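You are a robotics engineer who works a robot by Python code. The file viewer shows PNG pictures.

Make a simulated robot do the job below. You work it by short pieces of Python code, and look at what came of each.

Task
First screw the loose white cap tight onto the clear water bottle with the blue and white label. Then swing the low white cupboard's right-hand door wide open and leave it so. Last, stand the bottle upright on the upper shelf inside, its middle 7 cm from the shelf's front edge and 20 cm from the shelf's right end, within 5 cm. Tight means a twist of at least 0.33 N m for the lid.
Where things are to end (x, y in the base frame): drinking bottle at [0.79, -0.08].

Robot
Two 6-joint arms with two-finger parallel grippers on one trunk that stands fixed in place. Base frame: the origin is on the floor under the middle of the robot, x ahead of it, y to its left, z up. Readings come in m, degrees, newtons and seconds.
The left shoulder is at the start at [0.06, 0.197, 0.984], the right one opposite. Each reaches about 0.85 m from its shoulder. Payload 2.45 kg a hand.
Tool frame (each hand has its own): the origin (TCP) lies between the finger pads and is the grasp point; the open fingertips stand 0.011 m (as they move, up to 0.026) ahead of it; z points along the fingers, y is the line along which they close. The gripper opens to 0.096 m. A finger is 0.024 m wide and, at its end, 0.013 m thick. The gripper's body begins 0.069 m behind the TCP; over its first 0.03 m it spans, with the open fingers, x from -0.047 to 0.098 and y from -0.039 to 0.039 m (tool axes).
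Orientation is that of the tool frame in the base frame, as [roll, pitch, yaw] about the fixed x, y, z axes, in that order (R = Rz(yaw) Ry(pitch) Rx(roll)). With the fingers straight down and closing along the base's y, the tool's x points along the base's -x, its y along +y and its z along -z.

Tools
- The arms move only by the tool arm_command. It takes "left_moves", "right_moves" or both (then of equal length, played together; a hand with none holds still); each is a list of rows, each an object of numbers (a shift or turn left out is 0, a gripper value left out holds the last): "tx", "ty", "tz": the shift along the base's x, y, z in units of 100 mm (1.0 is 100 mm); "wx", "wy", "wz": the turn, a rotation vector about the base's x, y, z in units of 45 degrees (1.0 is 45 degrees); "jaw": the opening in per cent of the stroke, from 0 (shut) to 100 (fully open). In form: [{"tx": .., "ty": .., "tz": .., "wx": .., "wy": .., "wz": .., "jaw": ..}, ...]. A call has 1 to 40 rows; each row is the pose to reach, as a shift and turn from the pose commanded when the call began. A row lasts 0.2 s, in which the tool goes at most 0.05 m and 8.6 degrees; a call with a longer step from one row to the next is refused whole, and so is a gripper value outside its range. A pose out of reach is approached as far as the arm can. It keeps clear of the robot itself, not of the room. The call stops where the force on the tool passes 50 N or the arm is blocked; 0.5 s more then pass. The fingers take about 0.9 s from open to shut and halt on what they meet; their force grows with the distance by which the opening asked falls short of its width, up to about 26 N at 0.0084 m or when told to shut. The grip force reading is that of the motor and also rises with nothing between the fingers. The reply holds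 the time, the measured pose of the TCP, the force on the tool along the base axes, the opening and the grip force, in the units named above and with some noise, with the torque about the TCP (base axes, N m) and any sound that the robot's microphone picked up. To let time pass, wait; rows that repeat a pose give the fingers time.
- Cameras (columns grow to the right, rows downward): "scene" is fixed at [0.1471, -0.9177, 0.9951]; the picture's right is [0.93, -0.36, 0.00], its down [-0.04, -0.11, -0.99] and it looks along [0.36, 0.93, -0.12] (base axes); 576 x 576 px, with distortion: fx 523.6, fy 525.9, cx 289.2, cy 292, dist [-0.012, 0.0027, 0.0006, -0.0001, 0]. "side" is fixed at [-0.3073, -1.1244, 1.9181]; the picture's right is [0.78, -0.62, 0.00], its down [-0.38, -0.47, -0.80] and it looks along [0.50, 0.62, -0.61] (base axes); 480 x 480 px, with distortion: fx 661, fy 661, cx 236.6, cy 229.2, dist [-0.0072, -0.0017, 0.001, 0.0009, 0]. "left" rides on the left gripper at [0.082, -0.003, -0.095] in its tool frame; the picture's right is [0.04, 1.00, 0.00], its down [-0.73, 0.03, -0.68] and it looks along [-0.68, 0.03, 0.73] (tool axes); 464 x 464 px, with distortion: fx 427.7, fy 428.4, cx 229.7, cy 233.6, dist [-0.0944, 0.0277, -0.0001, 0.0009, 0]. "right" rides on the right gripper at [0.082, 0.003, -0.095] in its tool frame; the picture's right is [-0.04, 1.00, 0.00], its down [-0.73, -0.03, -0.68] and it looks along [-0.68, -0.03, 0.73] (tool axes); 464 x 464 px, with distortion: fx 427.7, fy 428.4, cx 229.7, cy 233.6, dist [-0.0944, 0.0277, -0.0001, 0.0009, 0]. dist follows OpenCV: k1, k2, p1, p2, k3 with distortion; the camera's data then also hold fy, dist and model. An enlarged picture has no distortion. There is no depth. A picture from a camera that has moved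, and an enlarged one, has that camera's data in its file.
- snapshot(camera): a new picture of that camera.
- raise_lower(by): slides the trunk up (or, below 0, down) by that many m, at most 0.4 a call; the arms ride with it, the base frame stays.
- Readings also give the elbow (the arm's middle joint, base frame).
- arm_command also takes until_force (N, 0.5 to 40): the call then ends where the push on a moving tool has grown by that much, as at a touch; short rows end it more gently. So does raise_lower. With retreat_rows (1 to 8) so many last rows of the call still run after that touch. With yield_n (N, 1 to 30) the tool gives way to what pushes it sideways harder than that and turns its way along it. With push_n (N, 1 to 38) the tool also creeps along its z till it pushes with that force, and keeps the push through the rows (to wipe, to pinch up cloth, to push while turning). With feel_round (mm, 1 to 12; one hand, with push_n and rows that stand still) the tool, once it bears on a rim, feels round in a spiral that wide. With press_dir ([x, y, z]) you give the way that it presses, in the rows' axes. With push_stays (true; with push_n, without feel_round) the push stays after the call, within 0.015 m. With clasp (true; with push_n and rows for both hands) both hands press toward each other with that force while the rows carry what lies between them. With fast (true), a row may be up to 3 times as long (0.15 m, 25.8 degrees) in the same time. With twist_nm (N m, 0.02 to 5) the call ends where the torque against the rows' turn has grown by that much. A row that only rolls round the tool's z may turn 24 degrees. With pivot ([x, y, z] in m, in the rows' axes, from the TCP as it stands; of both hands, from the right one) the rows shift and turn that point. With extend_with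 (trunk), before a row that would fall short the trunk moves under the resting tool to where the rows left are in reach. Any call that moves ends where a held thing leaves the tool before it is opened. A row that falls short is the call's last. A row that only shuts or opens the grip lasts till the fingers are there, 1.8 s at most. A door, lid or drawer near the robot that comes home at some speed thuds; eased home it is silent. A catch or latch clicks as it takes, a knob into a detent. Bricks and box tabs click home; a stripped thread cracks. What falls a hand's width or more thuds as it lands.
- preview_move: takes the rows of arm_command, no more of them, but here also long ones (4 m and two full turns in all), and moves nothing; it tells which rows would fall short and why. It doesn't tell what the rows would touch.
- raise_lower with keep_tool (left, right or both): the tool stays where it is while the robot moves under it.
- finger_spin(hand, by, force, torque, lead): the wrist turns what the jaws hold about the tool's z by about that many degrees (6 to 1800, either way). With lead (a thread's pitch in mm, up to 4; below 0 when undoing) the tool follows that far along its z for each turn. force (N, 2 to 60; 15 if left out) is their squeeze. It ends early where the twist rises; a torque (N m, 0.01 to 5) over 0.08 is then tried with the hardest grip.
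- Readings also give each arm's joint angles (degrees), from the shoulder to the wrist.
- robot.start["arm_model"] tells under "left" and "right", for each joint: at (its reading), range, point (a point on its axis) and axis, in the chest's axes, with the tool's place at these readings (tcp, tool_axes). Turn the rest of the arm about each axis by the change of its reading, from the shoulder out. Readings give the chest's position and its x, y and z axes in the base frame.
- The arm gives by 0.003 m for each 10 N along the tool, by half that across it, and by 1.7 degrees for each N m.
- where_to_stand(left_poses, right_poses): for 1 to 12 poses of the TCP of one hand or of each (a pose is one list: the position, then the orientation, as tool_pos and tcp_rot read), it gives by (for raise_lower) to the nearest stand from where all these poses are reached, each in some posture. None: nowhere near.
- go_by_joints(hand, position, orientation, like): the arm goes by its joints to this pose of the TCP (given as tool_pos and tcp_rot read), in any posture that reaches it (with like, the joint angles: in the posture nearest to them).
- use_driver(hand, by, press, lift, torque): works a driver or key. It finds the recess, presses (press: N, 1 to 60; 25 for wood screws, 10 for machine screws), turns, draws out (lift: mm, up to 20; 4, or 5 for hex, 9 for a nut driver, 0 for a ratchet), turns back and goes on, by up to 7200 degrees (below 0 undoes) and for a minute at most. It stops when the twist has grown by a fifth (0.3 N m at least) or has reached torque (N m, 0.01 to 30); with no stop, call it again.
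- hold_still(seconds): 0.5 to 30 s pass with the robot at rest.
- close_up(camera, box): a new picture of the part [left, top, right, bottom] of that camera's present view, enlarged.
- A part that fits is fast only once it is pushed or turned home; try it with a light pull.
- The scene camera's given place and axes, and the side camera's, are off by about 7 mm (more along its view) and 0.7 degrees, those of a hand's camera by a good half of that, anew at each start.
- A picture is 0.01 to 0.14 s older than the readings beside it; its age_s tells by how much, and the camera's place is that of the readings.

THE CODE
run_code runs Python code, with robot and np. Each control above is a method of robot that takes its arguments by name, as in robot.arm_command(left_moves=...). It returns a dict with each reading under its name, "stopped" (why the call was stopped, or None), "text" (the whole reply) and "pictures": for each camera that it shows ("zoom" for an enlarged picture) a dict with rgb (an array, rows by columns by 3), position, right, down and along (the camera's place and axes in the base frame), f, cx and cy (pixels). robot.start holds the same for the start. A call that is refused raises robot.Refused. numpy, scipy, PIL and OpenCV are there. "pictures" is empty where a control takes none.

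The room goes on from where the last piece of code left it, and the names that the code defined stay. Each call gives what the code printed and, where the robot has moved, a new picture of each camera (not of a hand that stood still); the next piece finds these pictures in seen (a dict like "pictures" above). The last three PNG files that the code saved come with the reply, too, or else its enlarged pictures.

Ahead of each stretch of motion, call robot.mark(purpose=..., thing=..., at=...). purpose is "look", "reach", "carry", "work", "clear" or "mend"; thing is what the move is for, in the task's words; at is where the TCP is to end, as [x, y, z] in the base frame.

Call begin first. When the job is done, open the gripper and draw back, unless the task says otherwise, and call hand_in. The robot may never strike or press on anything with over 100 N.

Request:
begin()

```text
The code runs in /workdir/runs/start0.
clock: 0.0
left_tool_pos: [0.4326, 0.1756, 1.1013]
left_tcp_rot: [-179.8, 0.1, 179.9]
left_wrist_force: [1.4, 0.2, 0.0]
left_torque: [0.04, 0.01, -0.03]
left_grip_width: 0.0962
left_finger_force: 0.1
left_joint angles: [-20.3, 12.9, 0.0, 85.6, -18.7, 88.7, 21.9]
left_elbow: [0.1592, 0.2702, 1.2987]
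right_tool_pos: [0.4218, -0.2792, 1.1973]
right_tcp_rot: [179.9, 0.0, 180.0]
right_wrist_force: [0.4, -0.5, 0.1]
right_torque: [0.02, -0.02, 0.03]
right_grip_width: 0.096
right_finger_force: 0.2
right_joint angles: [-11.2, 12.3, 0.0, 60.4, -21.0, 110.1, 4.5]
right_elbow: [0.166, -0.2888, 1.2884]
trunk travel left (down, up): [-0.459, 0.131]
chest position: [-0.0004, -0.0003, 0.983]
chest axes: [[1.0, -0.0002, -0.0005], [0.0002, 1.0, 0.0], [0.0005, 0.0, 1.0]]
at 0 s; pictures: scene, right, left, side
```

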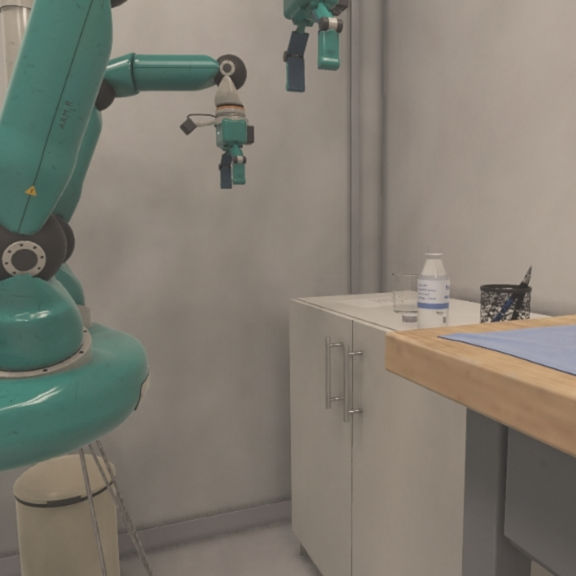

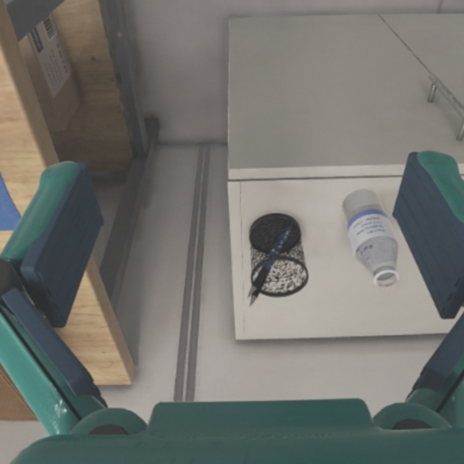

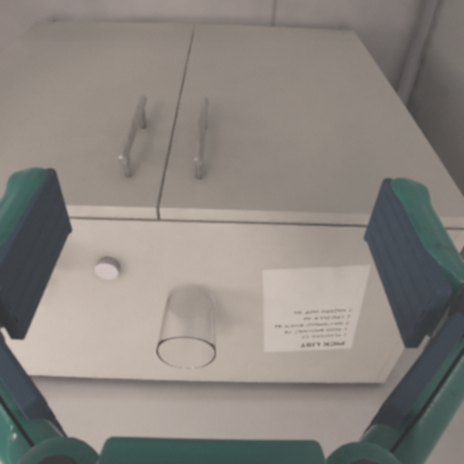

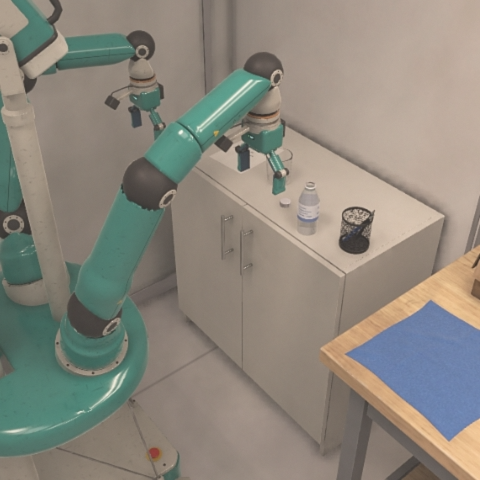

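```python
import numpy as np, json
from PIL import Image
s=robot.start
print(s.keys())
for k,v in s['pictures'].items():
    print(k,{a:(b if a!='rgb' else b.shape) for a,b in v.items()})
print(json.dumps(s['arm_model'],default=lambda o: np.asarray(o).tolist()))
print([m for m in dir(robot) if not m.startswith('_')])
r=robot.close_up(camera='side',box=[260,160,390,290]); z1=r['pictures']['zoom']
print({a:(b if a!='rgb' else b.shape) for a,b in z1.items()})
r=robot.close_up(camera='scene',box=[370,230,480,340]); z2=r['pictures']['zoom']
r=robot.close_up(camera='scene',box=[290,310,410,430]); z3=r['pictures']['zoom']
```

```text
dict_keys(['stopped', 'text', 'clock', 'left_tool_pos', 'left_tcp_rot', 'left_wrist_force', 'left_torque', 'left_grip_width', 'left_finger_force', 'left_joint angles', 'left_elbow', 'right_tool_pos', 'right_tcp_rot', 'right_wrist_force', 'right_torque', 'right_grip_width', 'right_finger_force', 'right_joint angles', 'right_elbow', 'trunk travel left (down, up)', 'chest position', 'chest axes', 'pictures', 'arm_model'])
scene {'position': array([ 0.1471, -0.9177,  0.9951]), 'right': array([ 0.9331, -0.3597,  0.    ]), 'down': array([-0.0434, -0.1124, -0.9927]), 'along': array([ 0.3571,  0.9263, -0.1205]), 'f': 523.6, 'cx': 289.2, 'cy': 292.0, 'fy': 525.9, 'dist': array([-0.012 ,  0.0027,  0.0006, -0.0001,  0.    ]), 'model': 'radial', 'age_s': 0.028, 'rgb': (576, 576, 3)}
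right {'position': array([ 0.3393, -0.2773,  1.2912]), 'right': array([0.0418, 0.9991, 0.    ]), 'down': array([ 0.7329, -0.0307,  0.6795]), 'along': array([ 0.679 , -0.0285, -0.7336]), 'f': 427.7, 'cx': 229.7, 'cy': 233.6, 'fy': 428.4, 'dist': array([-0.0944,  0.0277, -0.0001,  0.0009,  0.    ]), 'model': 'radial', 'age_s': 0.034, 'rgb': (464, 464, 3)}
left {'position': array([0.3486, 0.1699, 1.1956]), 'right': array([-0.0403,  0.9992, -0.0015]), 'down': array([0.7329, 0.0306, 0.6796]), 'along': array([ 0.6791,  0.0262, -0.7336]), 'f': 427.7, 'cx': 229.7, 'cy': 233.6, 'fy': 428.4, 'dist': array([-0.0944,  0.0277, -0.0001,  0.0009,  0.    ]), 'model': 'radial', 'age_s': 0.021, 'rgb': (464, 464, 3)}
side {'position': array([-0.3073, -1.1244,  1.9181]), 'right': array([ 0.7812, -0.6242,  0.    ]), 'down': array([-0.3785, -0.4737, -0.7952]), 'along': array([ 0.4964,  0.6213, -0.6063]), 'f': 661.0, 'cx': 236.6, 'cy': 229.2, 'fy': 661.0, 'dist': array([-0.0072, -0.0017,  0.001 ,  0.0009,  0.    ]), 'model': 'radial', 'age_s': 0.038, 'rgb': (480, 480, 3)}
{"left": {"at": [-20.27, 12.85, 0.0, 85.63, -18.74, 88.68, 21.85], "range": [[-129.0, 129.0], [-84.0, 118.0], [0.0, 0.0], [2.0, 147.0], [-164.0, 164.0], [-115.0, 115.0], [-172.0, 172.0]], "point": [[0.0596, 0.143, -0.147], [0.0595, 0.1972, 0.0015], [0.0804, 0.2235, 0.0962], [0.1617, 0.2709, 0.3137], [0.2512, 0.2473, 0.3455], [0.4312, 0.175, 0.3415], [0.4313, 0.1749, 0.2715]], "axis": [[-0.0005, 0.3429, 0.9394], [0.3467, 0.8812, -0.3215], [0.0, 0.0, 0.0], [0.3467, 0.8812, -0.3215], [-0.9278, 0.3725, 0.0205], [0.3726, 0.928, -0.0003], [-0.0023, 0.0012, 1.0]], "slides": [false, false, false, false, false, false, false], "tcp": [0.4317, 0.1748, 0.1199], "tool_axes": [[-1.0, 0.0003, -0.0023], [0.0003, 1.0, -0.0012], [0.0023, -0.0012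, -1.0]]}, "right": {"at": [-11.25, 12.3, 0.0, 60.38, -20.95, 110.1, 4.47], "range": [[-129.0, 129.0], [-84.0, 118.0], [0.0, 0.0], [2.0, 147.0], [-164.0, 164.0], [-115.0, 115.0], [-172.0, 172.0]], "point": [[0.0596, -0.143, -0.147], [0.0595, -0.1972, 0.0015], [0.0805, -0.2269, 0.0951], [0.1633, -0.2873, 0.3088], [0.2384, -0.2942, 0.3714], [0.4199, -0.2801, 0.4381], [0.42, -0.2801, 0.3681]], "axis": [[0.0005, 0.3429, -0.9394], [-0.1953, 0.9213, 0.3362], [0.0, 0.0, 0.0], [-0.1953, 0.9213, 0.3362], [0.9361, 0.0728, 0.344], [-0.0777, 0.997, 0.0005], [0.0004, 0.0005, -1.0]], "slides": [false, false, false, false, false, false, false], "tcp": [0.42, -0.28, 0.2165], "tool_axes": [[-1.0, 0.0002, -0.0004], [0.0002, 1.0, 0.0005], [0.0004, 0.0005, -1.0]]}}
['Refused', 'start']
{'position': array([-0.3073, -1.1244,  1.9181]), 'right': array([ 0.7812, -0.6242,  0.    ]), 'down': array([-0.3785, -0.4737, -0.7952]), 'along': array([ 0.4964,  0.6213, -0.6063]), 'f': 2438.8, 'cx': -86.3, 'cy': 255.6, 'age_s': 0.038, 'rgb': (480, 480, 3)}
at 0 s; pictures: 002_zoom.png, 003_zoom.png, 004_zoom.png
```

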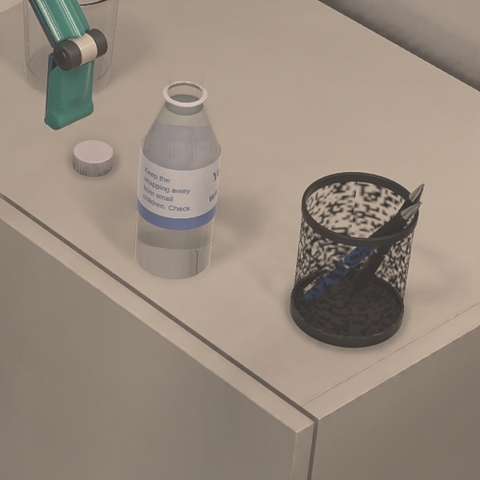

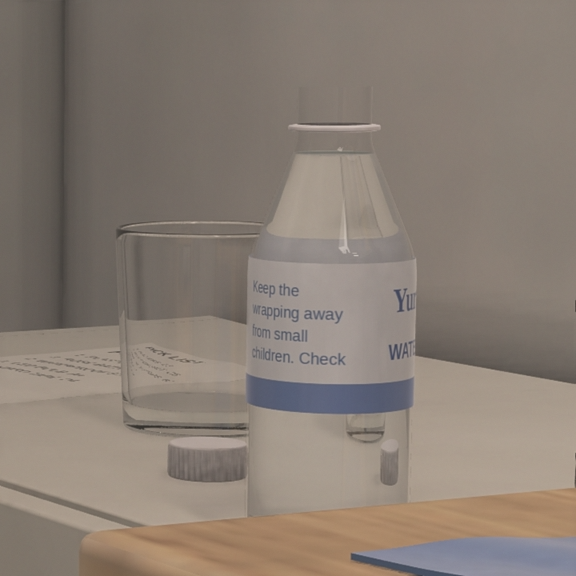

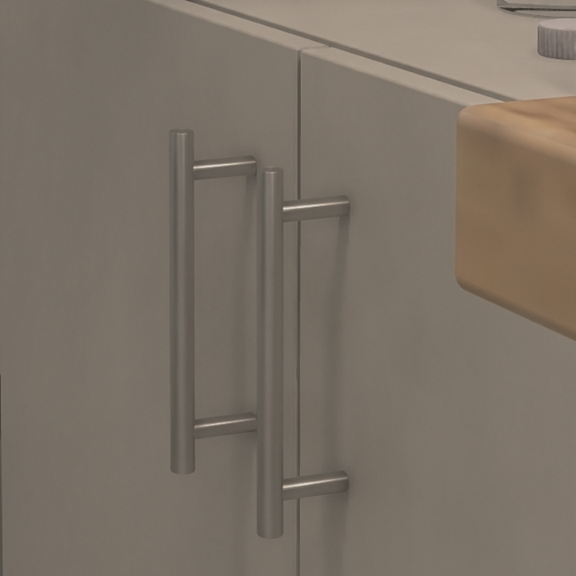

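```python
import cv2
from scipy.spatial.transform import Rotation as Rot
from scipy.optimize import least_squares
np.set_printoptions(precision=4,suppress=True)
def ray(c,u,v):
    if 'dist' in c and c['dist'] is not None:
        K=np.array([[c['f'],0,c['cx']],[0,c.get('fy',c['f']),c['cy']],[0,0,1.]])
        p=cv2.undistortPoints(np.array([[[u,v]]],float),K,np.array(c['dist'],float))[0,0]
    else:
        p=((u-c['cx'])/c['f'],(v-c['cy'])/c.get('fy',c['f']))
    d=np.array(c['right'])*p[0]+np.array(c['down'])*p[1]+np.array(c['along'])
    return np.array(c['position'],float),d/np.linalg.norm(d)
def proj(c,P):
    d=np.array(P,float)-c['position']
    x=d@c['right']/(d@c['along']); y=d@c['down']/(d@c['along'])
    if 'dist' in c and c['dist'] is not None:
        k1,k2,p1,p2,k3=c['dist']; r2=x*x+y*y; a=1+k1*r2+k2*r2*r2+k3*r2**3
        x,y=x*a+2*p1*x*y+p2*(r2+2*x*x),y*a+p1*(r2+2*y*y)+2*p2*x*y
    return np.array([c['cx']+c['f']*x,c['cy']+c.get('fy',c['f'])*y]).T
def tri(*obs):
    A=np.zeros((3,3));b=np.zeros(3);R=[ray(*o) for o in obs]
    for o,d in R:
        M=np.eye(3)-np.outer(d,d);A+=M;b+=M@o
    P=np.linalg.solve(A,b)
    return P,[round(float(np.linalg.norm(np.cross(P-o,d))),4) for o,d in R]
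def onpl(c,u,v,val,ax=2):
    o,d=ray(c,u,v);return o+d*(val-o[ax])/d[ax]
P0=s['pictures']
z4=robot.close_up(camera='right',box=[315,180,435,300])['pictures']['zoom']
z5=robot.close_up(camera='left',box=[70,190,180,300])['pictures']['zoom']
z6=robot.close_up(camera='left',box=[100,80,220,200])['pictures']['zoom']
```

```text
at 0 s; pictures: 005_zoom.png, 006_zoom.png, 007_zoom.png
```

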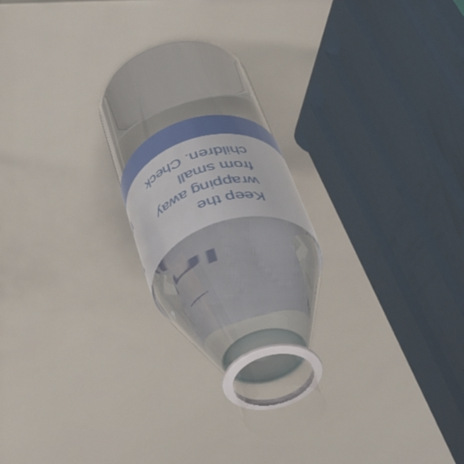

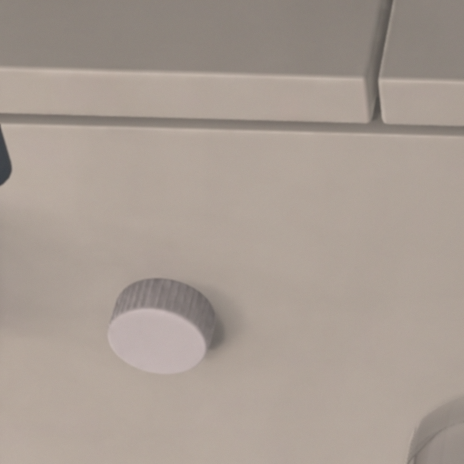

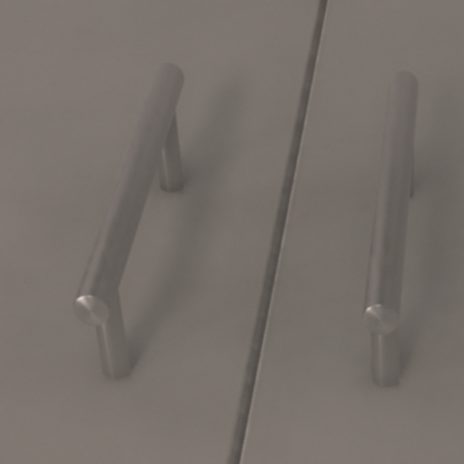

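```python
print('ring',tri((z1,185,93),(z2,334.5,126.5),(z4,272.5,377)))
print('ring',tri((z1,185,93),(z4,272.5,377)),tri((z2,334.5,126.5),(z4,272.5,377)))
print('cap top',tri((z1,92.5,151.5),(z2,208,443),(z5,157,341)),tri((z2,208,443),(z5,157,341)),tri((z1,92.5,151.5),(z5,157,341)))
print('R handle top',tri((z3,272,170),(z6,91,310)))
print('R handle bot',tri((z3,270,535),(z6,170,75)))
print('L handle top',tri((z3,181,131),(z6,381,319)))
print('L handle bot',tri((z3,183,470),(z6,403,84)))
print('R post top base',tri((z3,346,205),(z6,117,370)))
print('R post bot base',tri((z3,345,481),(z6,172,184)))
print('door gap top front',tri((z3,300,50),(z5,372,78)))
print('door R top corner front',tri((z1,297,432),(P0['right'],228,170)))
print('top R back corner',tri((P0['side'],444,216),(P0['right'],236,339)))
print('door R bottom',tri((P0['side'],322,444),(P0['right'],229,17)))
print('table corner',tri((P0['side'],322,348),(P0['scene'],387,333)))
z7=robot.close_up(camera='right',box=[200,140,330,350])['pictures']['zoom']
z8=robot.close_up(camera='side',box=[280,300,460,480])['pictures']['zoom']
z9=robot.close_up(camera='scene',box=[276,276,576,576])['pictures']['zoom']
```

```text
ring (array([ 0.7531, -0.1002,  0.946 ]), [0.0066, 0.0016, 0.0073])
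ring (array([ 0.7675, -0.0907,  0.9326]), [0.0061, 0.0061]) (array([ 0.7482, -0.101 ,  0.9455]), [0.0039, 0.0039])
cap top (array([0.7855, 0.0207, 0.813 ]), [0.0054, 0.0009, 0.0046]) (array([0.7833, 0.0196, 0.8111]), [0.0017, 0.0017]) (array([0.7848, 0.0206, 0.8141]), [0.005, 0.005])
R handle top (array([0.6462, 0.0469, 0.7498]), [0.0029, 0.0029])
R handle bot (array([0.6457, 0.0471, 0.583 ]), [0.0047, 0.0047])
L handle top (array([0.6465, 0.1412, 0.7489]), [0.003, 0.003])
L handle bot (array([0.6465, 0.1403, 0.5824]), [0.0051, 0.0051])
R post top base (array([0.6835, 0.0475, 0.7307]), [0.0031, 0.0031])
R post bot base (array([0.6833, 0.0471, 0.6029]), [0.0048, 0.0048])
door gap top front (array([0.685 , 0.0942, 0.7932]), [0.0023, 0.0023])
door R top corner front (array([ 0.6886, -0.2956,  0.7911]), [0.0067, 0.0067])
top R back corner (array([ 1.1188, -0.2954,  0.7865]), [0.0062, 0.0062])
door R bottom (array([ 0.6837, -0.3002,  0.0876]), [0.0135, 0.0135])
table corner (array([ 0.4082, -0.5041,  0.8997]), [0.0038, 0.0038])
at 0 s; pictures: 008_zoom.png, 009_zoom.png, 010_zoom.png
```

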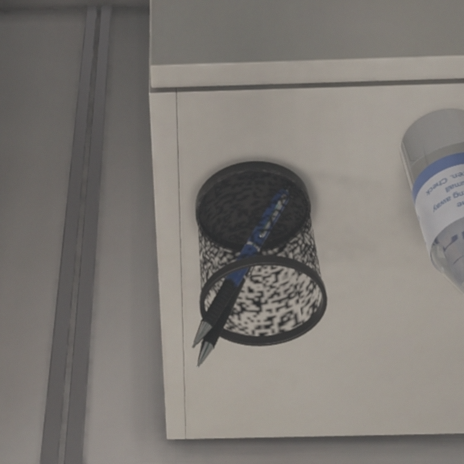

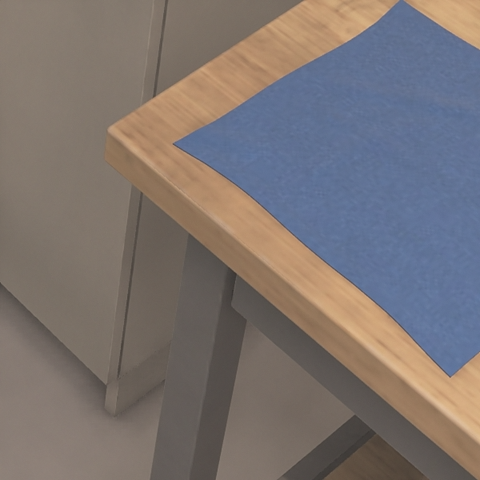

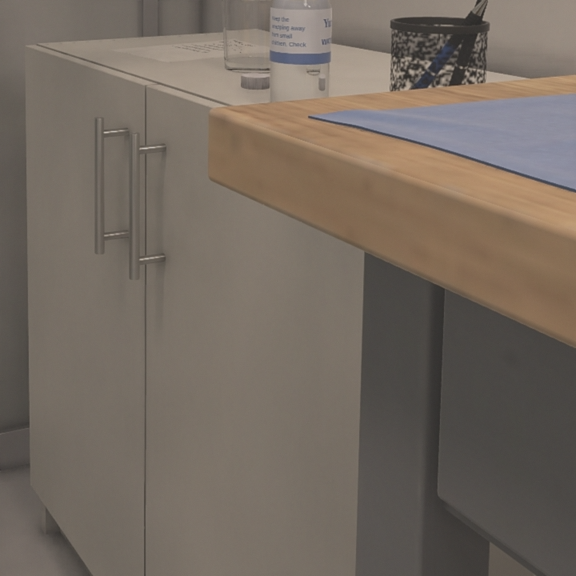

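```python
AM=s['arm_model']
def rv(a): return Rot.from_rotvec(a).as_matrix()
def fk(hand,q,chest=(0,0,0.983),full=False):
    m=AM[hand];R=np.eye(3);t=np.zeros(3);pts=[]
    for i in range(7):
        p=np.array(m['point'][i]);a=np.array(m['axis'][i])
        pts.append(R@p+t+chest)
        if np.linalg.norm(a)<0.5: continue
        Ri=rv(a/np.linalg.norm(a)*np.radians(q[i]-m['at'][i]))
        t=R@(p-Ri@p)+t;R=R@Ri
    P=R@np.array(m['tcp'])+t+chest;T=R@np.array(m['tool_axes']).T
    return (P,T,np.array(pts)) if full else (P,T)
IDX=[0,1,3,4,5,6]
def ik(hand,P,T,q0,chest=(0,0,0.983),bounded=True):
    rg=np.array(AM[hand]['range'])[IDX]
    def f(x):
        q=np.zeros(7);q[IDX]=x;p,t=fk(hand,q,chest)
        return np.r_[(p-P)*5,Rot.from_matrix(t@T.T).as_rotvec()]
    x0=np.array(q0,float)[IDX]
    if bounded: r=least_squares(f,np.clip(x0,rg[:,0]+.1,rg[:,1]-.1),bounds=(rg[:,0],rg[:,1]),max_nfev=60)
    else: r=least_squares(f,x0,method='lm',max_nfev=400)
    q=np.zeros(7);q[IDX]=r.x;return q,np.linalg.norm(r.fun)
def allik(hand,P,T,chest=(0,0,0.983)):
    out=[]
    for q5 in(-120,0,120):
      for q6 in (-50,50):
        for q7 in (-120,120):
            q,e=ik(hand,P,T,[0,40,0,70,q5,q6,q7],chest,False)
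            q=(q+180)%360-180
            if e<2e-3 and not any(np.abs(q-o).max()<2 for o in out): out.append(q)
    return out
def ori(yaw,tilt,camup=True):
    # tilt: from straight down toward the horizontal heading yaw
    y,t=np.radians([yaw,tilt]);h=np.array([np.cos(y),np.sin(y),0]);up=np.array([0,0,1.])
    z=h*np.sin(t)-up*np.cos(t);x=h*np.cos(t)+up*np.sin(t)
    if not camup:x=-x
    return np.c_[x,np.cross(z,x),z]
def rpy(T): return Rot.from_matrix(T).as_euler('xyz',degrees=True)
def mat(r): return Rot.from_euler('xyz',r,degrees=True).as_matrix()
np.set_printoptions(precision=3,suppress=True,linewidth=150)
def show(name,hand,P,T,cz=0.983):
    print(name,hand,np.round(P,3),cz)
    rg=np.array(AM[hand]['range'])
    for q in allik(hand,np.array(P),T,(0,0,cz)):
        ok=((q>=rg[:,0]-1e-6)&(q<=rg[:,1]+1e-6)).all()
        print('   ',np.round(q),'ok' if ok else 'LIMIT','elbow',fk(hand,q,(0,0,cz),True)[2][3])
for q4 in (2,10,20,30,40):
    pts=fk('right',[0,0,0,q4,0,0,0],full=True)[2];print(q4,np.linalg.norm(pts[5]-pts[1]))
for yaw in (0,15): show(f'cap yaw{yaw}','right',[0.777,0.02,0.823],ori(yaw,45))
show('seton','right',[0.742,-0.10,0.99],ori(25,45))
for yaw in (-45,-30,-15): show(f'bottle yaw{yaw}','left',[0.75,-0.10,0.87],ori(yaw,90))
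for yaw in (-60,-45): show(f'hold yaw{yaw}','left',[0.55,-0.08,0.87],ori(yaw,90))
show('spin','right',[0.55,-0.08,0.98],ori(25,0))
for cz in (0.983,0.8,0.65):
  for yaw in (-25,-10): show(f'shelf yaw{yaw}','left',[0.79,-0.08,0.58],ori(yaw,90),cz)
```

```text
2 0.6211250468114915
10 0.6238285498421158
20 0.6229605172719638
30 0.6173811295830193
40 0.6071336674024981
cap yaw0 right [0.777 0.02  0.823] 0.983
    [ -20.   77.    0.   44.  -61.   32. -123.] ok elbow [ 0.374 -0.104  1.061]
    [-20.  77.   0.  44. 119. -32.  57.] ok elbow [ 0.374 -0.104  1.06 ]
cap yaw15 right [0.777 0.02  0.823] 0.983
    [ -16.   74.    0.   50.  -45.   22. -150.] ok elbow [ 0.377 -0.131  1.073]
    [-16.  74.   0.  50. 135. -22.  30.] ok elbow [ 0.377 -0.131  1.073]
    [-16. 107.   0. -23. 162. -56.  -2.] LIMIT elbow [ 0.357 -0.071  0.891]
seton right [ 0.742 -0.1    0.99 ] 0.983
    [ -9.  46.   0.  64. 173. -30. -19.] LIMIT elbow [ 0.323 -0.229  1.192]
    [ -9.  46.   0.  64.  -7.  30. 161.] ok elbow [ 0.323 -0.229  1.192]
    [ -9.  93.   0. -37. 176. -85. -24.] LIMIT elbow [ 0.388 -0.132  0.955]
bottle yaw-45 left [ 0.75 -0.1   0.87] 0.983
    [ -10.   77.    0.   64.  -48.  -46. -165.] ok elbow [0.389 0.158 1.044]
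    [-10.  77.   0.  64. 132.  46.  15.] ok elbow [0.389 0.158 1.044]
    [ -10.  123.    0.  -38. -120.  -38.  -78.] LIMIT elbow [0.316 0.082 0.799]
bottle yaw-30 left [ 0.75 -0.1   0.87] 0.983
    [-15.  75.   0.  72. -18. -49. 172.] ok elbow [0.381 0.132 1.061]
    [-15.  76.   0.  72. 163.  49.  -8.] ok elbow [0.381 0.132 1.061]
    [ -15.  129.    0.  -46. -141.  -21.  -57.] LIMIT elbow [0.289 0.057 0.782]
bottle yaw-15 left [ 0.75 -0.1   0.87] 0.983
    [-21.  78.   0.  71.   9. -54. 156.] ok elbow [0.371 0.096 1.061]
    [ -21.   78.    0.   71. -171.   54.  -24.] LIMIT elbow [0.371 0.095 1.061]
hold yaw-60 left [ 0.55 -0.08  0.87] 0.983
    [ -6.  59.   0. 112. -55. -68. 177.] LIMIT elbow [0.364 0.215 1.128]
    [ -6.  59.   0. 113. 125.  68.  -3.] ok elbow [0.364 0.215 1.128]
hold yaw-45 left [ 0.55 -0.08  0.87] 0.983
    [-12.  60.   0. 120. -31. -76. 165.] ok elbow [0.36  0.182 1.136]
    [-12.  60.   0. 120. 149.  76. -15.] ok elbow [0.36  0.181 1.136]
spin right [ 0.55 -0.08  0.98] 0.983
    [-21.  41.   0.  70. 161. -77.   1.] ok elbow [ 0.288 -0.196  1.231]
    [ -21.   41.    0.   70.  -19.   77. -179.] LIMIT elbow [ 0.288 -0.196  1.231]
shelf yaw-25 left [ 0.79 -0.08  0.58] 0.983
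shelf yaw-10 left [ 0.79 -0.08  0.58] 0.983
shelf yaw-25 left [ 0.79 -0.08  0.58] 0.8
    [-10.  97.   0.  43. -19. -43. 174.] LIMIT elbow [0.382 0.116 0.751]
    [-10.  97.   0.  43. 161.  43.  -6.] ok elbow [0.382 0.116 0.751]
shelf yaw-10 left [ 0.79 -0.08  0.58] 0.8
    [-16. 100.   0.  40.   9. -47. 154.] ok elbow [0.37  0.081 0.745]
    [ -16.  100.    0.   40. -171.   47.  -26.] LIMIT elbow [0.37  0.081 0.744]
shelf yaw-25 left [ 0.79 -0.08  0.58] 0.65
    [-16.  74.   0.  64. -12. -40. 170.] ok elbow [0.379 0.133 0.736]
    [-16.  74.   0.  64. 168.  40. -10.] LIMIT elbow [0.379 0.133 0.736]
    [ -16.  120.    0.  -37. -152.  -17.  -46.] LIMIT elbow [0.321 0.06  0.489]
shelf yaw-10 left [ 0.79 -0.08  0.58] 0.65
    [-21.  77.   0.  62.  17. -46. 149.] ok elbow [0.371 0.097 0.732]
    [ -21.   77.    0.   62. -163.   46.  -31.] ok elbow [0.371 0.097 0.732]
at 0 s; pictures: none, as the robot has not moved
```

```python
def zoom(cam,box):
    z=robot.close_up(camera=cam,box=[int(round(b)) for b in box])['pictures']['zoom'];z['name']=cam;return z
for z,n in((z1,'side'),(z2,'scene'),(z3,'scene'),(z4,'right'),(z5,'left'),(z6,'left'),(z7,'right'),(z8,'side'),(z9,'scene')): z['name']=n
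for k in P0: P0[k]['name']=k
z10=zoom('side',[195,185,295,285])
z11=zoom('right',[344,0,464,150])
z12=zoom('scene',[160,45,310,195])
```

```text
at 0 s; pictures: 011_zoom.png, 012_zoom.png, 013_zoom.png
```

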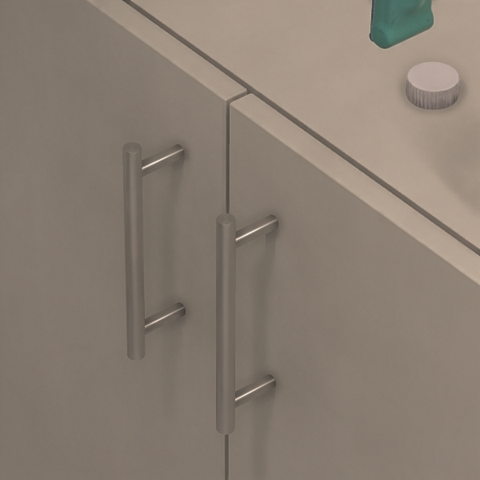

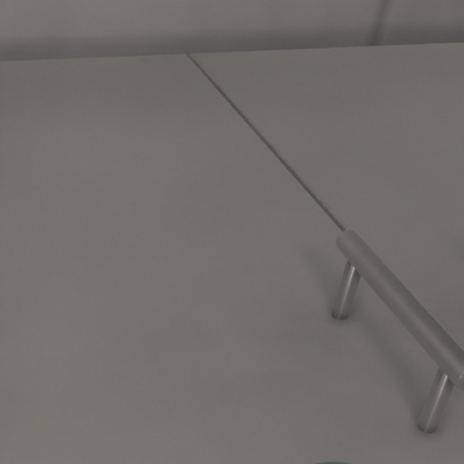

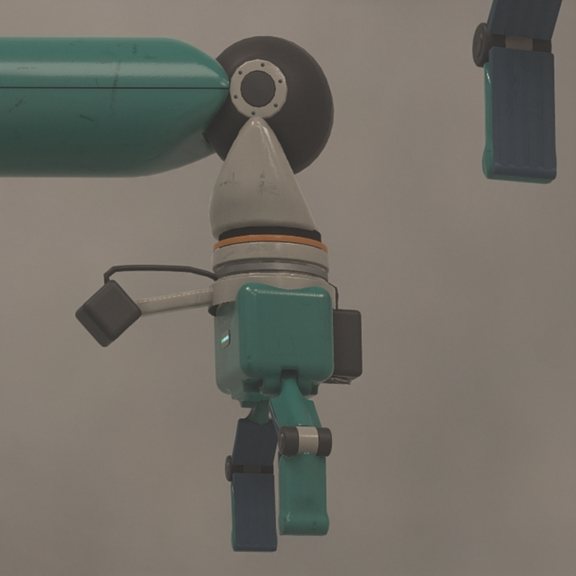

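```python
z13=zoom('scene',[455,245,555,345])
z14=zoom('left',[140,230,400,400])
z15=zoom('scene',[262,0,362,100])
```

```text
at 0 s; pictures: 014_zoom.png, 015_zoom.png, 016_zoom.png
```

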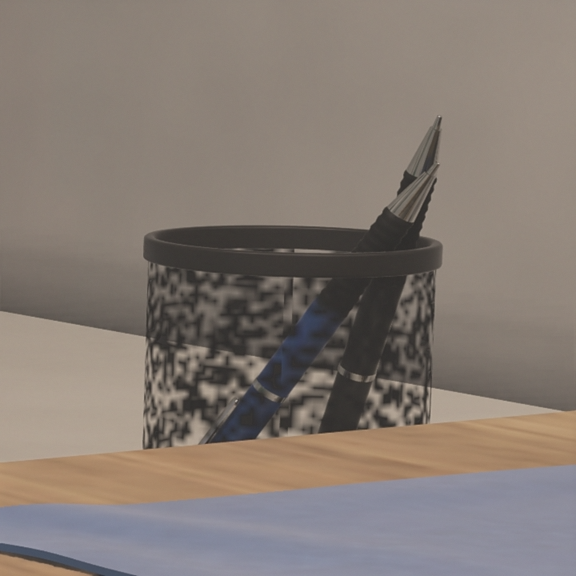

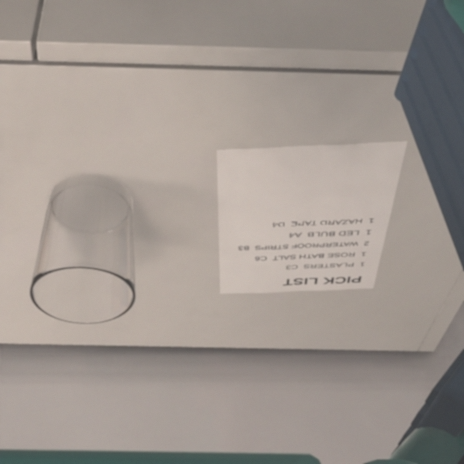

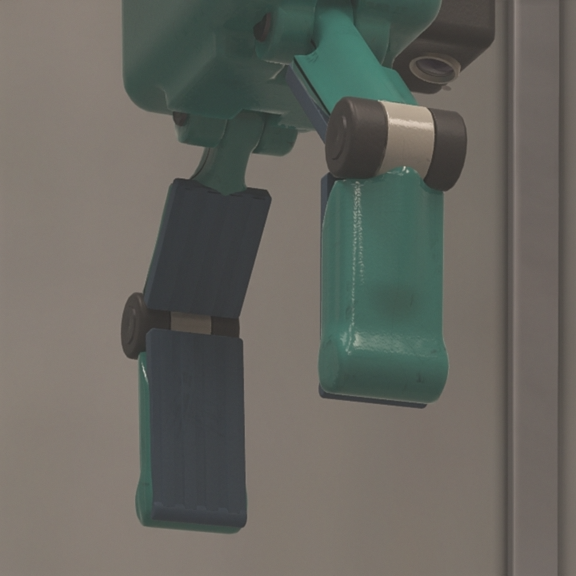

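```python
CAMS=['scene','side','left','right']
COR={k:np.zeros(6) for k in CAMS}
def fix(c,cor=None):
    e=(cor or COR)[c['name']];A=np.c_[c['right'],c['down'],c['along']]
    d=dict(c);d['position']=c['position']+A@e[:3];B=A@rv(e[3:])
    d['right'],d['down'],d['along']=B.T;return d
OBS=[];KNOWN=[]
def ob(n,*os,sig=0.5):
    for c,u,v in os: OBS.append((n,c,u,v,sig))
ob('ring',(z1,185,93),(z2,334.5,126.5),(z4,272.5,377))
ob('cap',(z1,92.5,151.5),(z2,208,443),(z5,157,341),(z10,433,76))
ob('Rht',(z3,272,170),(z6,91,310),(z10,225.5,219))
ob('Rhb',(z3,270,533),(z6,170,75),(z10,225.5,429),(z11,347,241),sig=1)
ob('Lht',(z3,181,131),(z6,381,319),(z10,132,148))
ob('Lhb',(z3,183,469),(z6,403,84),(z10,136,354),sig=1)
ob('Rpt',(z3,346,205),(z6,117,370),(z10,274,222),(z11,427,427),sig=.8)
ob('Rpb',(z3,345,481),(z6,172,184),(z10,272,381),(z11,340,314),sig=.8)
ob('gapT',(z3,300,50),(z5,372,78),(z10,228,102))
ob('gapB',(z11,187,54),(P0['left'],194,26),(P0['side'],242,371),sig=1.5)
ob('doorRT',(z1,297,432),(z7,150,66),sig=.8)
ob('topRF',(z1,319,421),(z7,149,94),sig=.8)
ob('topRB',(P0['side'],444,216),(z7,167,439),sig=1)
ob('doorRB',(z8,106,385),(P0['right'],229,17),sig=1.5)
ob('pen1',(z13,440,116),(z1,424,184),(z7,198,366))
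ob('pen2',(z13,438,164),(z1,421,202),(z7,193,347))
ob('cup',(z13,293,239),(z1,360,205),(z7,263,301),sig=1)
ob('glass',(z2,204,229),(z14,83,295),sig=1.5)
ob('table',(z8,108,129),(z9,211,109),sig=1.5)
def tp(r,h,p): return np.array(r[h+'_tool_pos'])+mat(r[h+'_tcp_rot'])@np.array(p)
KNOWN+= [(tp(s,'right',[0,.048,.011]),z15,199,523,1.0),(tp(s,'left',[0,.048,.011]),z12,256,551,.7),(tp(s,'left',[0,0,-.2216]),z12,264,106,1.2)]
F0={'scene':523.6,'side':661,'left':427.7,'right':427.7}
def BA(verbose=True):
    global COR,PT
    names=sorted({o[0] for o in OBS})
    x0=np.r_[np.concatenate([COR[k] for k in CAMS]),np.concatenate([tri(*[(fix(c),u,v) for m,c,u,v,_ in OBS if m==n])[0] for n in names])]
    sg=np.concatenate([[.005,.005,.009]+[np.radians(.5)]*3]*2+[[.003,.003,.005]+[np.radians(.3)]*3]*2)
    def un(x): return {k:x[6*i:6*i+6] for i,k in enumerate(CAMS)},{n:x[24+3*i:27+3*i] for i,n in enumerate(names)}
    def f(x):
        cor,p=un(x);r=[x[:24]/sg]
        for n,c,u,v,g in OBS: r.append((proj(fix(c,cor),p[n])-[u,v])*F0[c['name']]/c['f']/g)
        for Q,c,u,v,g in KNOWN: r.append((proj(fix(c,cor),Q)-[u,v])*F0[c['name']]/c['f']/g)
        for a,b in(('Rht','Rhb'),('Lht','Lhb'),('Rpt','Rpb'),('gapT','gapB'),('doorRT','doorRB')): r.append((p[a]-p[b])[:2]/.0005)
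        for a,b in(('Rht','Lht'),('gapT','doorRT'),('topRF','topRB'),('gapB','doorRB')): r.append((p[a]-p[b])[2:]/.0005)
        return np.concatenate(r)
    r=least_squares(f,x0,loss='soft_l1',x_scale=1e-3)
    COR,PT=un(r.x);sd=np.sqrt(np.diag(np.linalg.inv(r.jac.T@r.jac)))
    if verbose:
        for k in CAMS: print(k,COR[k][:3]*1000,np.degrees(COR[k][3:]))
        for i,n in enumerate(names): print(n,np.round(PT[n]*1000,1),np.round(sd[24+3*i:27+3*i]*1000,1),[ (c['name'][:2],np.round((proj(fix(c),PT[n])-[u,v])*F0[c['name']]/c['f'],1).tolist()) for m,c,u,v,g in OBS if m==n])
        print([np.round((proj(fix(c),Q)-[u,v])*F0[c['name']]/c['f'],1).tolist() for Q,c,u,v,g in KNOWN])
BA()
c=fix(z2)
def atd(c,u,v,P):
    o,d=ray(c,u,v);h=(P-o)[:2];return o+d*(h@h)/(d[:2]@h)
R_=PT['ring']
print('neck top',atd(c,335,86,R_),'neck dia',np.linalg.norm(atd(c,298,105,R_)-atd(c,371,105,R_)),'ring dia',np.linalg.norm(atd(c,288,127,R_)-atd(c,381,127,R_)),'body dia',np.linalg.norm(atd(c,247,300,R_)-atd(c,416,300,R_)),'shoulder',atd(c,332,255,R_))
C_=PT['cap'];print('cap dia',2*np.linalg.norm(atd(c,167.5,443,C_)-atd(c,208,443,C_)),'cap h',atd(c,168,443,C_)-atd(c,168,475,C_))
c=fix(z5);print([onpl(c,u,v,C_[2]) for u,v in((108,335),(207,348),(150,309),(165,374))])
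```

```text
scene [-0.044 -0.903 -4.616] [ 0.246 -0.422  0.784]
side [-1.107  1.019  5.547] [-0.103 -0.271  0.036]
left [0.938 0.54  1.908] [-0.051  0.177  0.034]
right [-2.567  2.295 -2.075] [-0.131 -0.101 -0.1  ]
Lhb [640.3 145.2 588.5] [2.7 3.5 4. ] [('sc', [0.1, 0.1]), ('le', [0.1, 0.3]), ('si', [-0.0, 0.1])]
Lht [640.4 145.2 754.9] [2.7 3.4 2.7] [('sc', [0.1, -0.0]), ('le', [0.0, -0.1]), ('si', [-0.1, -0.0])]
Rhb [640.8  52.7 588.4] [2.7 3.3 3.8] [('sc', [0.4, 0.1]), ('le', [-0.2, 0.6]), ('si', [0.0, -0.2]), ('ri', [-0.3, -0.7])]
Rht [640.9  52.7 754.9] [2.7 3.3 2.7] [('sc', [-0.2, -0.1]), ('le', [0.1, -0.1]), ('si', [0.2, -0.0])]
Rpb [677.9  53.  607. ] [3.  3.4 3.7] [('sc', [-0.1, 0.2]), ('le', [-0.0, 0.3]), ('si', [-0.2, 0.1]), ('ri', [-0.1, 0.1])]
Rpt [678.   52.9 735.1] [2.9 3.4 3. ] [('sc', [-0.1, 0.0]), ('le', [-0.1, -0.1]), ('si', [-0.1, -0.1]), ('ri', [0.1, -0.0])]
cap [778.3  24.9 814.1] [3.2 3.4 2.7] [('si', [0.1, -0.1]), ('sc', [0.0, -0.0]), ('le', [0.0, -0.0]), ('si', [-0.1, 0.1])]
cup [ 796.6 -230.1  897.3] [4.  3.3 3.1] [('sc', [-0.6, 0.5]), ('si', [-0.2, 0.6]), ('ri', [-0.2, 1.4])]
doorRB [ 678.7 -297.5   84.2] [3.2 3.  9. ] [('si', [0.1, 0.5]), ('ri', [0.6, 0.9])]
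doorRT [ 678.7 -297.5  798.3] [3.1 3.  2.6] [('si', [-0.0, 0.1]), ('ri', [-0.0, -0.1])]
gapB [679.4  98.7  84.2] [2.8 3.4 9. ] [('ri', [-0.1, -0.4]), ('le', [0.6, -1.3]), ('si', [0.2, -1.5])]
gapT [679.3  98.8 798.2] [2.8 3.4 2.6] [('sc', [0.0, -0.0]), ('le', [-0.0, 0.0]), ('si', [0.0, -0.0])]
glass [847.9 134.8 891.1] [5.  4.2 3.6] [('sc', [-0.1, 0.1]), ('le', [-0.0, 0.1])]
pen1 [ 808.7 -272.8  936.2] [3.3 3.  2.5] [('sc', [0.0, 0.1]), ('si', [-0.2, -0.1]), ('ri', [-0.1, 0.0])]
pen2 [ 806.  -275.3  923.2] [3.3 3.  2.5] [('sc', [0.0, -0.1]), ('si', [0.0, 0.1]), ('ri', [0.1, -0.1])]
ring [ 743.4 -103.8  949.6] [2.9 3.1 2.3] [('si', [-0.0, 0.2]), ('sc', [-0.0, -0.0]), ('ri', [0.0, 0.1])]
table [ 400.4 -502.   900.6] [4.  5.4 3.3] [('si', [0.4, -0.2]), ('sc', [-0.2, 0.1])]
topRB [1094.7 -299.5  800.7] [7.  4.1 4.4] [('si', [0.4, 0.0]), ('ri', [0.2, -0.3])]
topRF [ 698.6 -299.2  800.7] [3.9 3.1 4.3] [('si', [0.1, -0.6]), ('ri', [-0.1, -0.2])]
[[0.6, -0.2], [-0.2, -0.0], [-0.1, 0.1]]
neck top [ 0.743 -0.104  0.964] neck dia 0.02508599388911828 ring dia 0.03198640266747583 body dia 0.058564032589799066 shoulder [ 0.743 -0.104  0.904]
cap dia 0.03253233259303082 cap h [-0.     0.     0.013]
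[array([0.776, 0.01 , 0.814]), array([0.781, 0.04 , 0.814]), array([0.763, 0.025, 0.814]), array([0.794, 0.025, 0.814])]
at 0 s; pictures: none, as the robot has not moved
```

```python
from scipy.interpolate import CubicSpline
from scipy.spatial.transform import Slerp
from math import comb
ST=s
def pose(h,r=None):
    r=r or ST;return np.array(r[h+'_tool_pos'],float),mat(r[h+'_tcp_rot'])
def jq(h): return np.array(ST[h+'_joint angles'],float)
def chest(): return np.array(ST['chest position'],float)
def bez(pts,t):
    pts=np.array(pts,float);n=len(pts)-1
    return sum(comb(n,i)*t**i*(1-t)**(n-i)*pts[i] for i in range(n+1))
def ease(n,ramp=0.25):
    t=(np.arange(n)+.5)/n;v=np.minimum(1,np.minimum(t,1-t)/ramp);v=np.sin(v*np.pi/2);return np.cumsum(v)/v.sum()
def slerp(A,B,t): return rv(Rot.from_matrix(B@A.T).as_rotvec()*t)@A
def torows(path,P,T,jaws=None):
    rows=[];prev=np.zeros(3)
    for i,(p,t) in enumerate(path):
        w=Rot.from_matrix(t@T.T).as_rotvec();a=np.linalg.norm(w)
        if a>1e-6:
            w=min([w*(1+k*2*np.pi/a) for k in(-2,-1,0,1)],key=lambda x:np.linalg.norm(x-prev))
        prev=w;d=(p-P)*10;w=np.degrees(w)/45
        row=dict(tx=float(d[0]),ty=float(d[1]),tz=float(d[2]),wx=float(w[0]),wy=float(w[1]),wz=float(w[2]))
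        if jaws is not None and jaws[i] is not None: row['jaw']=float(jaws[i])
        rows.append(row)
    return rows
def seg(a,b,r,n=5): return [(*(np.array(a)+(np.array(b)-np.array(a))*t),r) for t in np.linspace(0,1,n)]
def spheres(h,q,P,T,w,ch):
    L=[]
    for g in(1,-1): L+=seg((0,g*(w/2+.007),.012),(0,g*(w/2+.009),-.035),.014)+seg((0,g*(w/2+.009),-.035),(0,g*.02,-.07),.017,3)
    L+=seg((0,0,-.10),(0,0,-.13),.05,2)+seg((0,0,-.15),(0,0,-.2216),.042,4)+[(.086,0,-.099,.024)]+seg((.04,0,-.112),(.085,0,-.112),.015,3)
    L=np.array(L);L[:,:3]=L[:,:3]@T.T+P
    p=fk(h,q,ch,True)[2]
    return np.r_[L,np.array(seg(p[5],p[4],.043,7)+seg(p[4],p[3],.055,4)+seg(p[3],p[1],.058,9))]
BOX={'cupboard':([.679,-.30,0],[1.1,.50,.80]),'table':([.40,-1.3,.85],[1.2,-.50,.90]),'leg':([.44,-1.3,0],[1.2,-.53,.85]),'handles':([.634,.045,.585],[.68,.152,.757])}
CYL={'bottle':(.7434,-.1038,.03,.8,.964),'glass':(.848,.135,.037,.8,.893),'cup':(.797,-.23,.05,.8,.94)}
def clear(S):
    o={}
    for k,(a,b) in BOX.items(): o[k]=(np.linalg.norm(np.maximum(0,np.maximum(np.array(a)-S[:,:3],S[:,:3]-b)),axis=1)-S[:,3]).min()
    for k,(x,y,r,a,b) in CYL.items():
        o[k]=(np.hypot(np.maximum(0,np.hypot(S[:,0]-x,S[:,1]-y)-r),np.maximum(0,np.maximum(a-S[:,2],S[:,2]-b)))-S[:,3]).min()
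    return o
def check(left=None,right=None,wl=None,wr=None,every=2,q0=None,ch=None):
    ch=chest() if ch is None else ch
    n=len(left or right);paths={'left':left,'right':right};q={h:(q0 or {}).get(h,jq(h)) for h in paths}
    W={'left':wl or ST['left_grip_width'],'right':wr or ST['right_grip_width']};prev={h:fk(h,q[h],ch) for h in paths};mx=[0,0,0]
    for i in range(n):
        S={};txt=''
        for h in paths:
            if paths[h] is None: S[h]=spheres(h,q[h],*prev[h],W[h],ch);continue
            P,T=paths[h][i];qq,e=ik(h,P,T,q[h],ch)
            mx=np.maximum(mx,[np.linalg.norm(P-prev[h][0]),np.degrees(Rot.from_matrix(T@prev[h][1].T).magnitude()),np.abs(qq-q[h]).max()]);prev[h]=(P,T);q[h]=qq
            S[h]=spheres(h,qq,P,T,W[h],ch);c=clear(S[h]);k=sorted(c,key=c.get)[:2]
            txt+=f" {h[0]} {P} q{np.round(qq[IDX]).astype(int)} {'ERR%.3f'%e if e>3e-3 else ''} "+' '.join(f'{j}:{c[j]:.3f}' for j in k)
        a,b=S['left'],S['right'];d=(np.linalg.norm(a[:,None,:3]-b[None,:,:3],axis=2)-a[:,None,3]-b[None,:,3]).min()
        if i%every==0 or i==n-1 or 'ERR' in txt: print(i,txt,f'arms:{d:.3f}')
    print('max step',mx);return q
Tc=ori(3,45);CAPOFF=np.array([-.012,0,.0258])   # lowest pad corner when shut on the cap
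Pc=np.array([.7783,.0249,.8030])-Tc@CAPOFF;Ppre=Pc-Tc[:,2]*.045
P,T=pose('right');q1,e=ik('right',Ppre,Tc,[-20,77,0,44,-61,32,-123]);print(Pc,Ppre,q1,e)
q0=jq('right');E=ease(28,.2)
def jori(h,qa,qb,Ta,Tb,t):
    Ea=Ta@fk(h,qa)[1].T;Eb=Tb@fk(h,qb)[1].T
    return slerp(Ea,Eb,t)@fk(h,qa+(qb-qa)*t)[1]
pathR=[(bez([P,P+[.08,.14,-.07],Ppre-Tc[:,2]*.14,Ppre],t),jori('right',q0,q1,T,Tc,t)) for t in E]
check(right=pathR,wr=.07)
rowsR=torows(pathR,P,T,[100-(100-58)*min(1,i/10) for i in range(1,len(E)+1)])
print(robot.preview_move(right_moves=rowsR)['text'])
```

```text
[0.769 0.024 0.83 ] [0.737 0.023 0.862] [ -21.987   64.69     0.      64.405  -70.463   29.001 -111.588] 1.4074514954439335e-11
0  r [ 0.423 -0.277  1.196] q[-12  13  61 -21 109   4]  table:0.323 bottle:0.371 arms:0.278
2  r [ 0.434 -0.258  1.186] q[-15  13  65 -23 105   2]  table:0.327 bottle:0.354 arms:0.278
4  r [ 0.454 -0.227  1.167] q[-19  15  69 -27  99  -2]  bottle:0.324 table:0.335 arms:0.270
6  r [ 0.478 -0.191  1.143] q[-24  18  74 -31  92  -7]  bottle:0.287 cup:0.304 arms:0.233
8  r [ 0.504 -0.157  1.116] q[-27  22  77 -35  86 -13]  bottle:0.236 cup:0.266 arms:0.195
10  r [ 0.53  -0.124  1.086] q[-29  27  78 -40  80 -21]  bottle:0.185 cup:0.233 arms:0.154
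12  r [ 0.558 -0.092  1.056] q[-31  33  79 -46  74 -29]  bottle:0.138 cup:0.207 arms:0.114
14  r [ 0.586 -0.064  1.025] q[-32  38  79 -51  68 -38]  bottle:0.100 cup:0.193 arms:0.087
16  r [ 0.615 -0.038  0.993] q[-32  44  78 -56  62 -47]  bottle:0.078 cupboard:0.175 arms:0.060
18  r [ 0.643 -0.016  0.961] q[-31  49  76 -62  55 -58]  bottle:0.080 cupboard:0.135 arms:0.054
20  r [0.671 0.001 0.931] q[-29  54  74 -67  49 -70]  bottle:0.069 cupboard:0.098 arms:0.063
22  r [0.698 0.014 0.901] q[-27  59  71 -71  41 -84]  bottle:0.049 cupboard:0.071 arms:0.079
24  r [0.722 0.021 0.877] q[-24  62  67 -72  34 -99]  bottle:0.041 cupboard:0.051 arms:0.099
26  r [0.735 0.023 0.863] q[ -22   65   65  -71   30 -110]  bottle:0.040 cupboard:0.040 arms:0.114
27  r [0.737 0.023 0.862] q[ -22   65   64  -70   29 -112]  cupboard:0.039 bottle:0.039 arms:0.116
max step [0.026 8.501 7.606]
every row is in reach
at 0 s; pictures: scene, side
```

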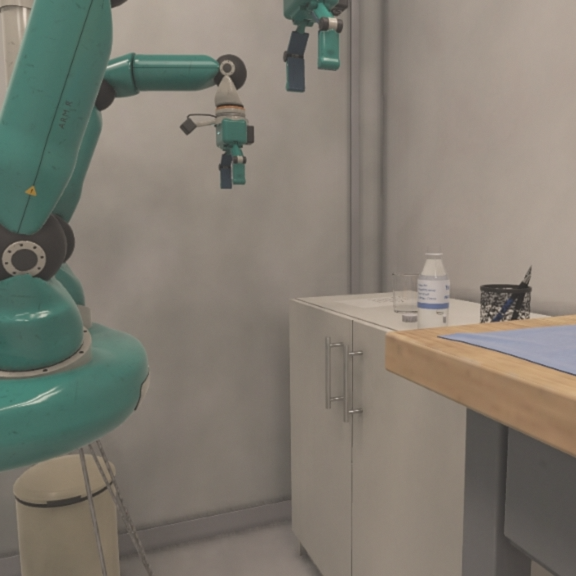

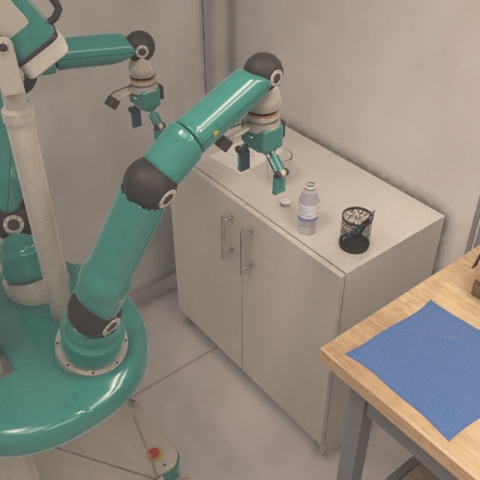

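```python
CMD={h:pose(h,s) for h in('left','right')}
def go(left=None,right=None,jl=None,jr=None,**kw):
    global ST
    a={}
    if left is not None:a['left_moves']=torows(left,*CMD['left'],jl)
    if right is not None:a['right_moves']=torows(right,*CMD['right'],jr)
    ST=robot.arm_command(**a,**kw)
    for h,p in(('left',left),('right',right)):
        if p is not None: CMD[h]=p[-1] if not(ST['stopped'] or any(k in kw for k in('yield_n','push_n'))) else pose(h)
    print(ST['text']);return ST
robot.mark(purpose='reach',thing='white cap',at=Pc.tolist())
r1=go(right=pathR,jr=[r['jaw'] for r in rowsR])
def zat(cam,P,half):
    c=robot.snapshot(camera=cam)['pictures'][cam];c['name']=cam;u,v=proj(fix(c),P);n=c['rgb'].shape[0]
    u=np.clip(round(u),half,n-half);v=np.clip(round(v),half,n-half)
    return zoom(cam,[u-half,v-half,u+half,v+half])
z16=zat('right',PT['cap'],60)
z17=zat('scene',[.76,.02,.84],50)
```

```text
clock: 6.8
left_tool_pos: [0.4333, 0.175, 1.101]
left_tcp_rot: [-179.8, 0.0, 179.9]
left_wrist_force: [0.2, 0.4, 0.5]
left_torque: [0.01, 0.01, -0.01]
left_grip_width: 0.0962
left_finger_force: 0.1
left_joint angles: [-20.2, 13.0, 0.0, 85.5, -18.7, 88.7, 21.8]
left_elbow: [0.1621, 0.2686, 1.2958]
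right_tool_pos: [0.7356, 0.0211, 0.8635]
right_tcp_rot: [-179.7, -44.9, 2.7]
right_wrist_force: [-0.4, 0.4, 0.5]
right_torque: [0.0, -0.03, -0.02]
right_grip_width: 0.0562
right_finger_force: 0.1
right_joint angles: [-22.2, 64.0, 0.0, 65.1, -70.3, 29.2, -111.4]
right_elbow: [0.3507, -0.1243, 1.1349]
right joints allow a turn about the tool's z of: [280.0, -60.0]
trunk travel left (down, up): [-0.459, 0.131]
chest position: [-0.0003, -0.0003, 0.983]
chest axes: [[1.0, -0.0001, -0.0006], [0.0001, 1.0, 0.0], [0.0006, 0.0, 1.0]]
at 7 s; pictures: scene, right, side, 021_zoom.png, 023_zoom.png
```

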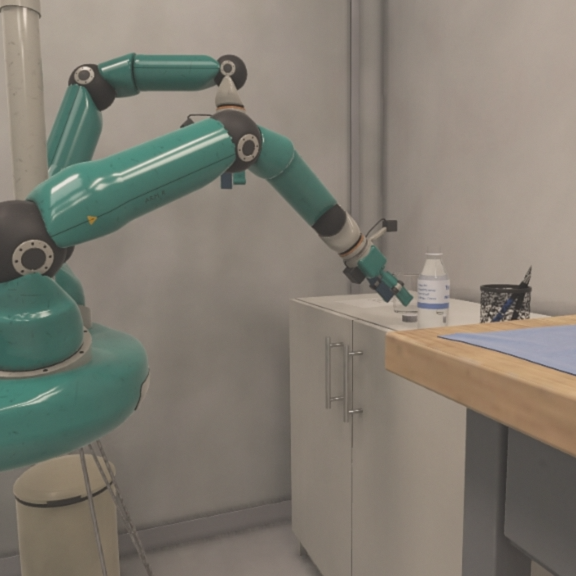

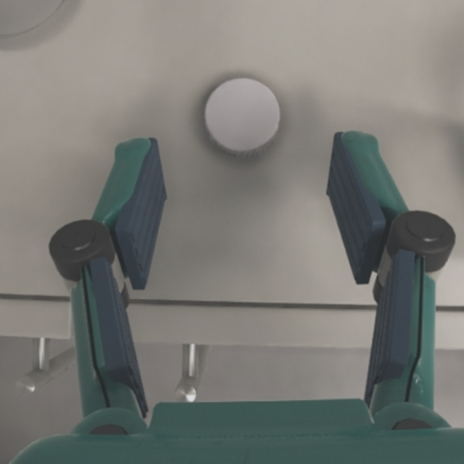

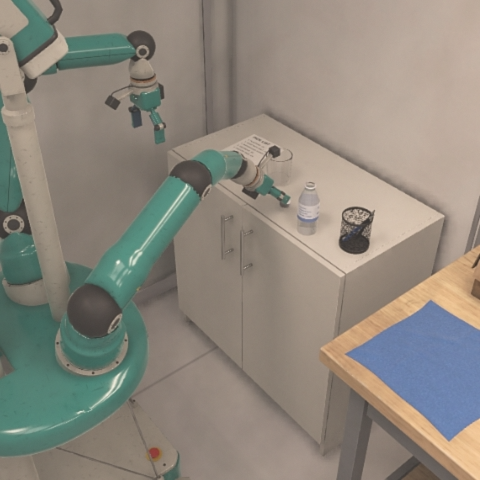

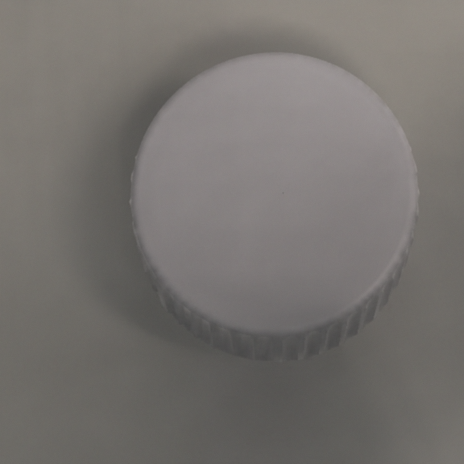

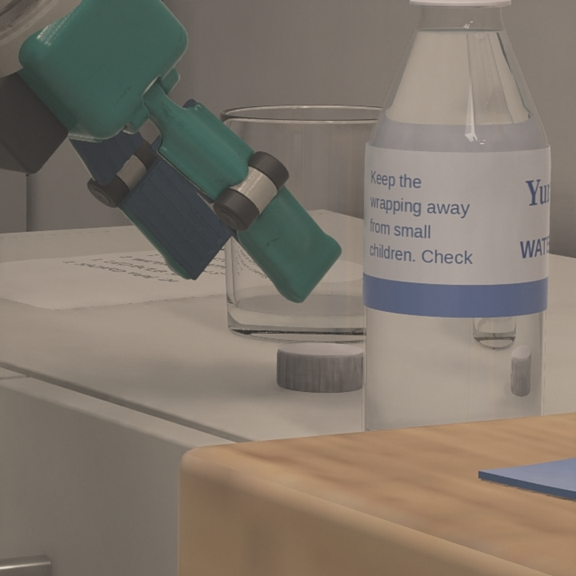

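```python
z18=zoom('right',[130,90,370,330])
z19=zoom('right',[0,250,214,464])
z20=zat('side',[.76,.0,.86],45)
print(onpl(fix(z16),275,193,PT['cap'][2]))
```

```text
[0.783 0.02  0.814]
at 7 s; pictures: 025_zoom.png, 026_zoom.png, 028_zoom.png
```

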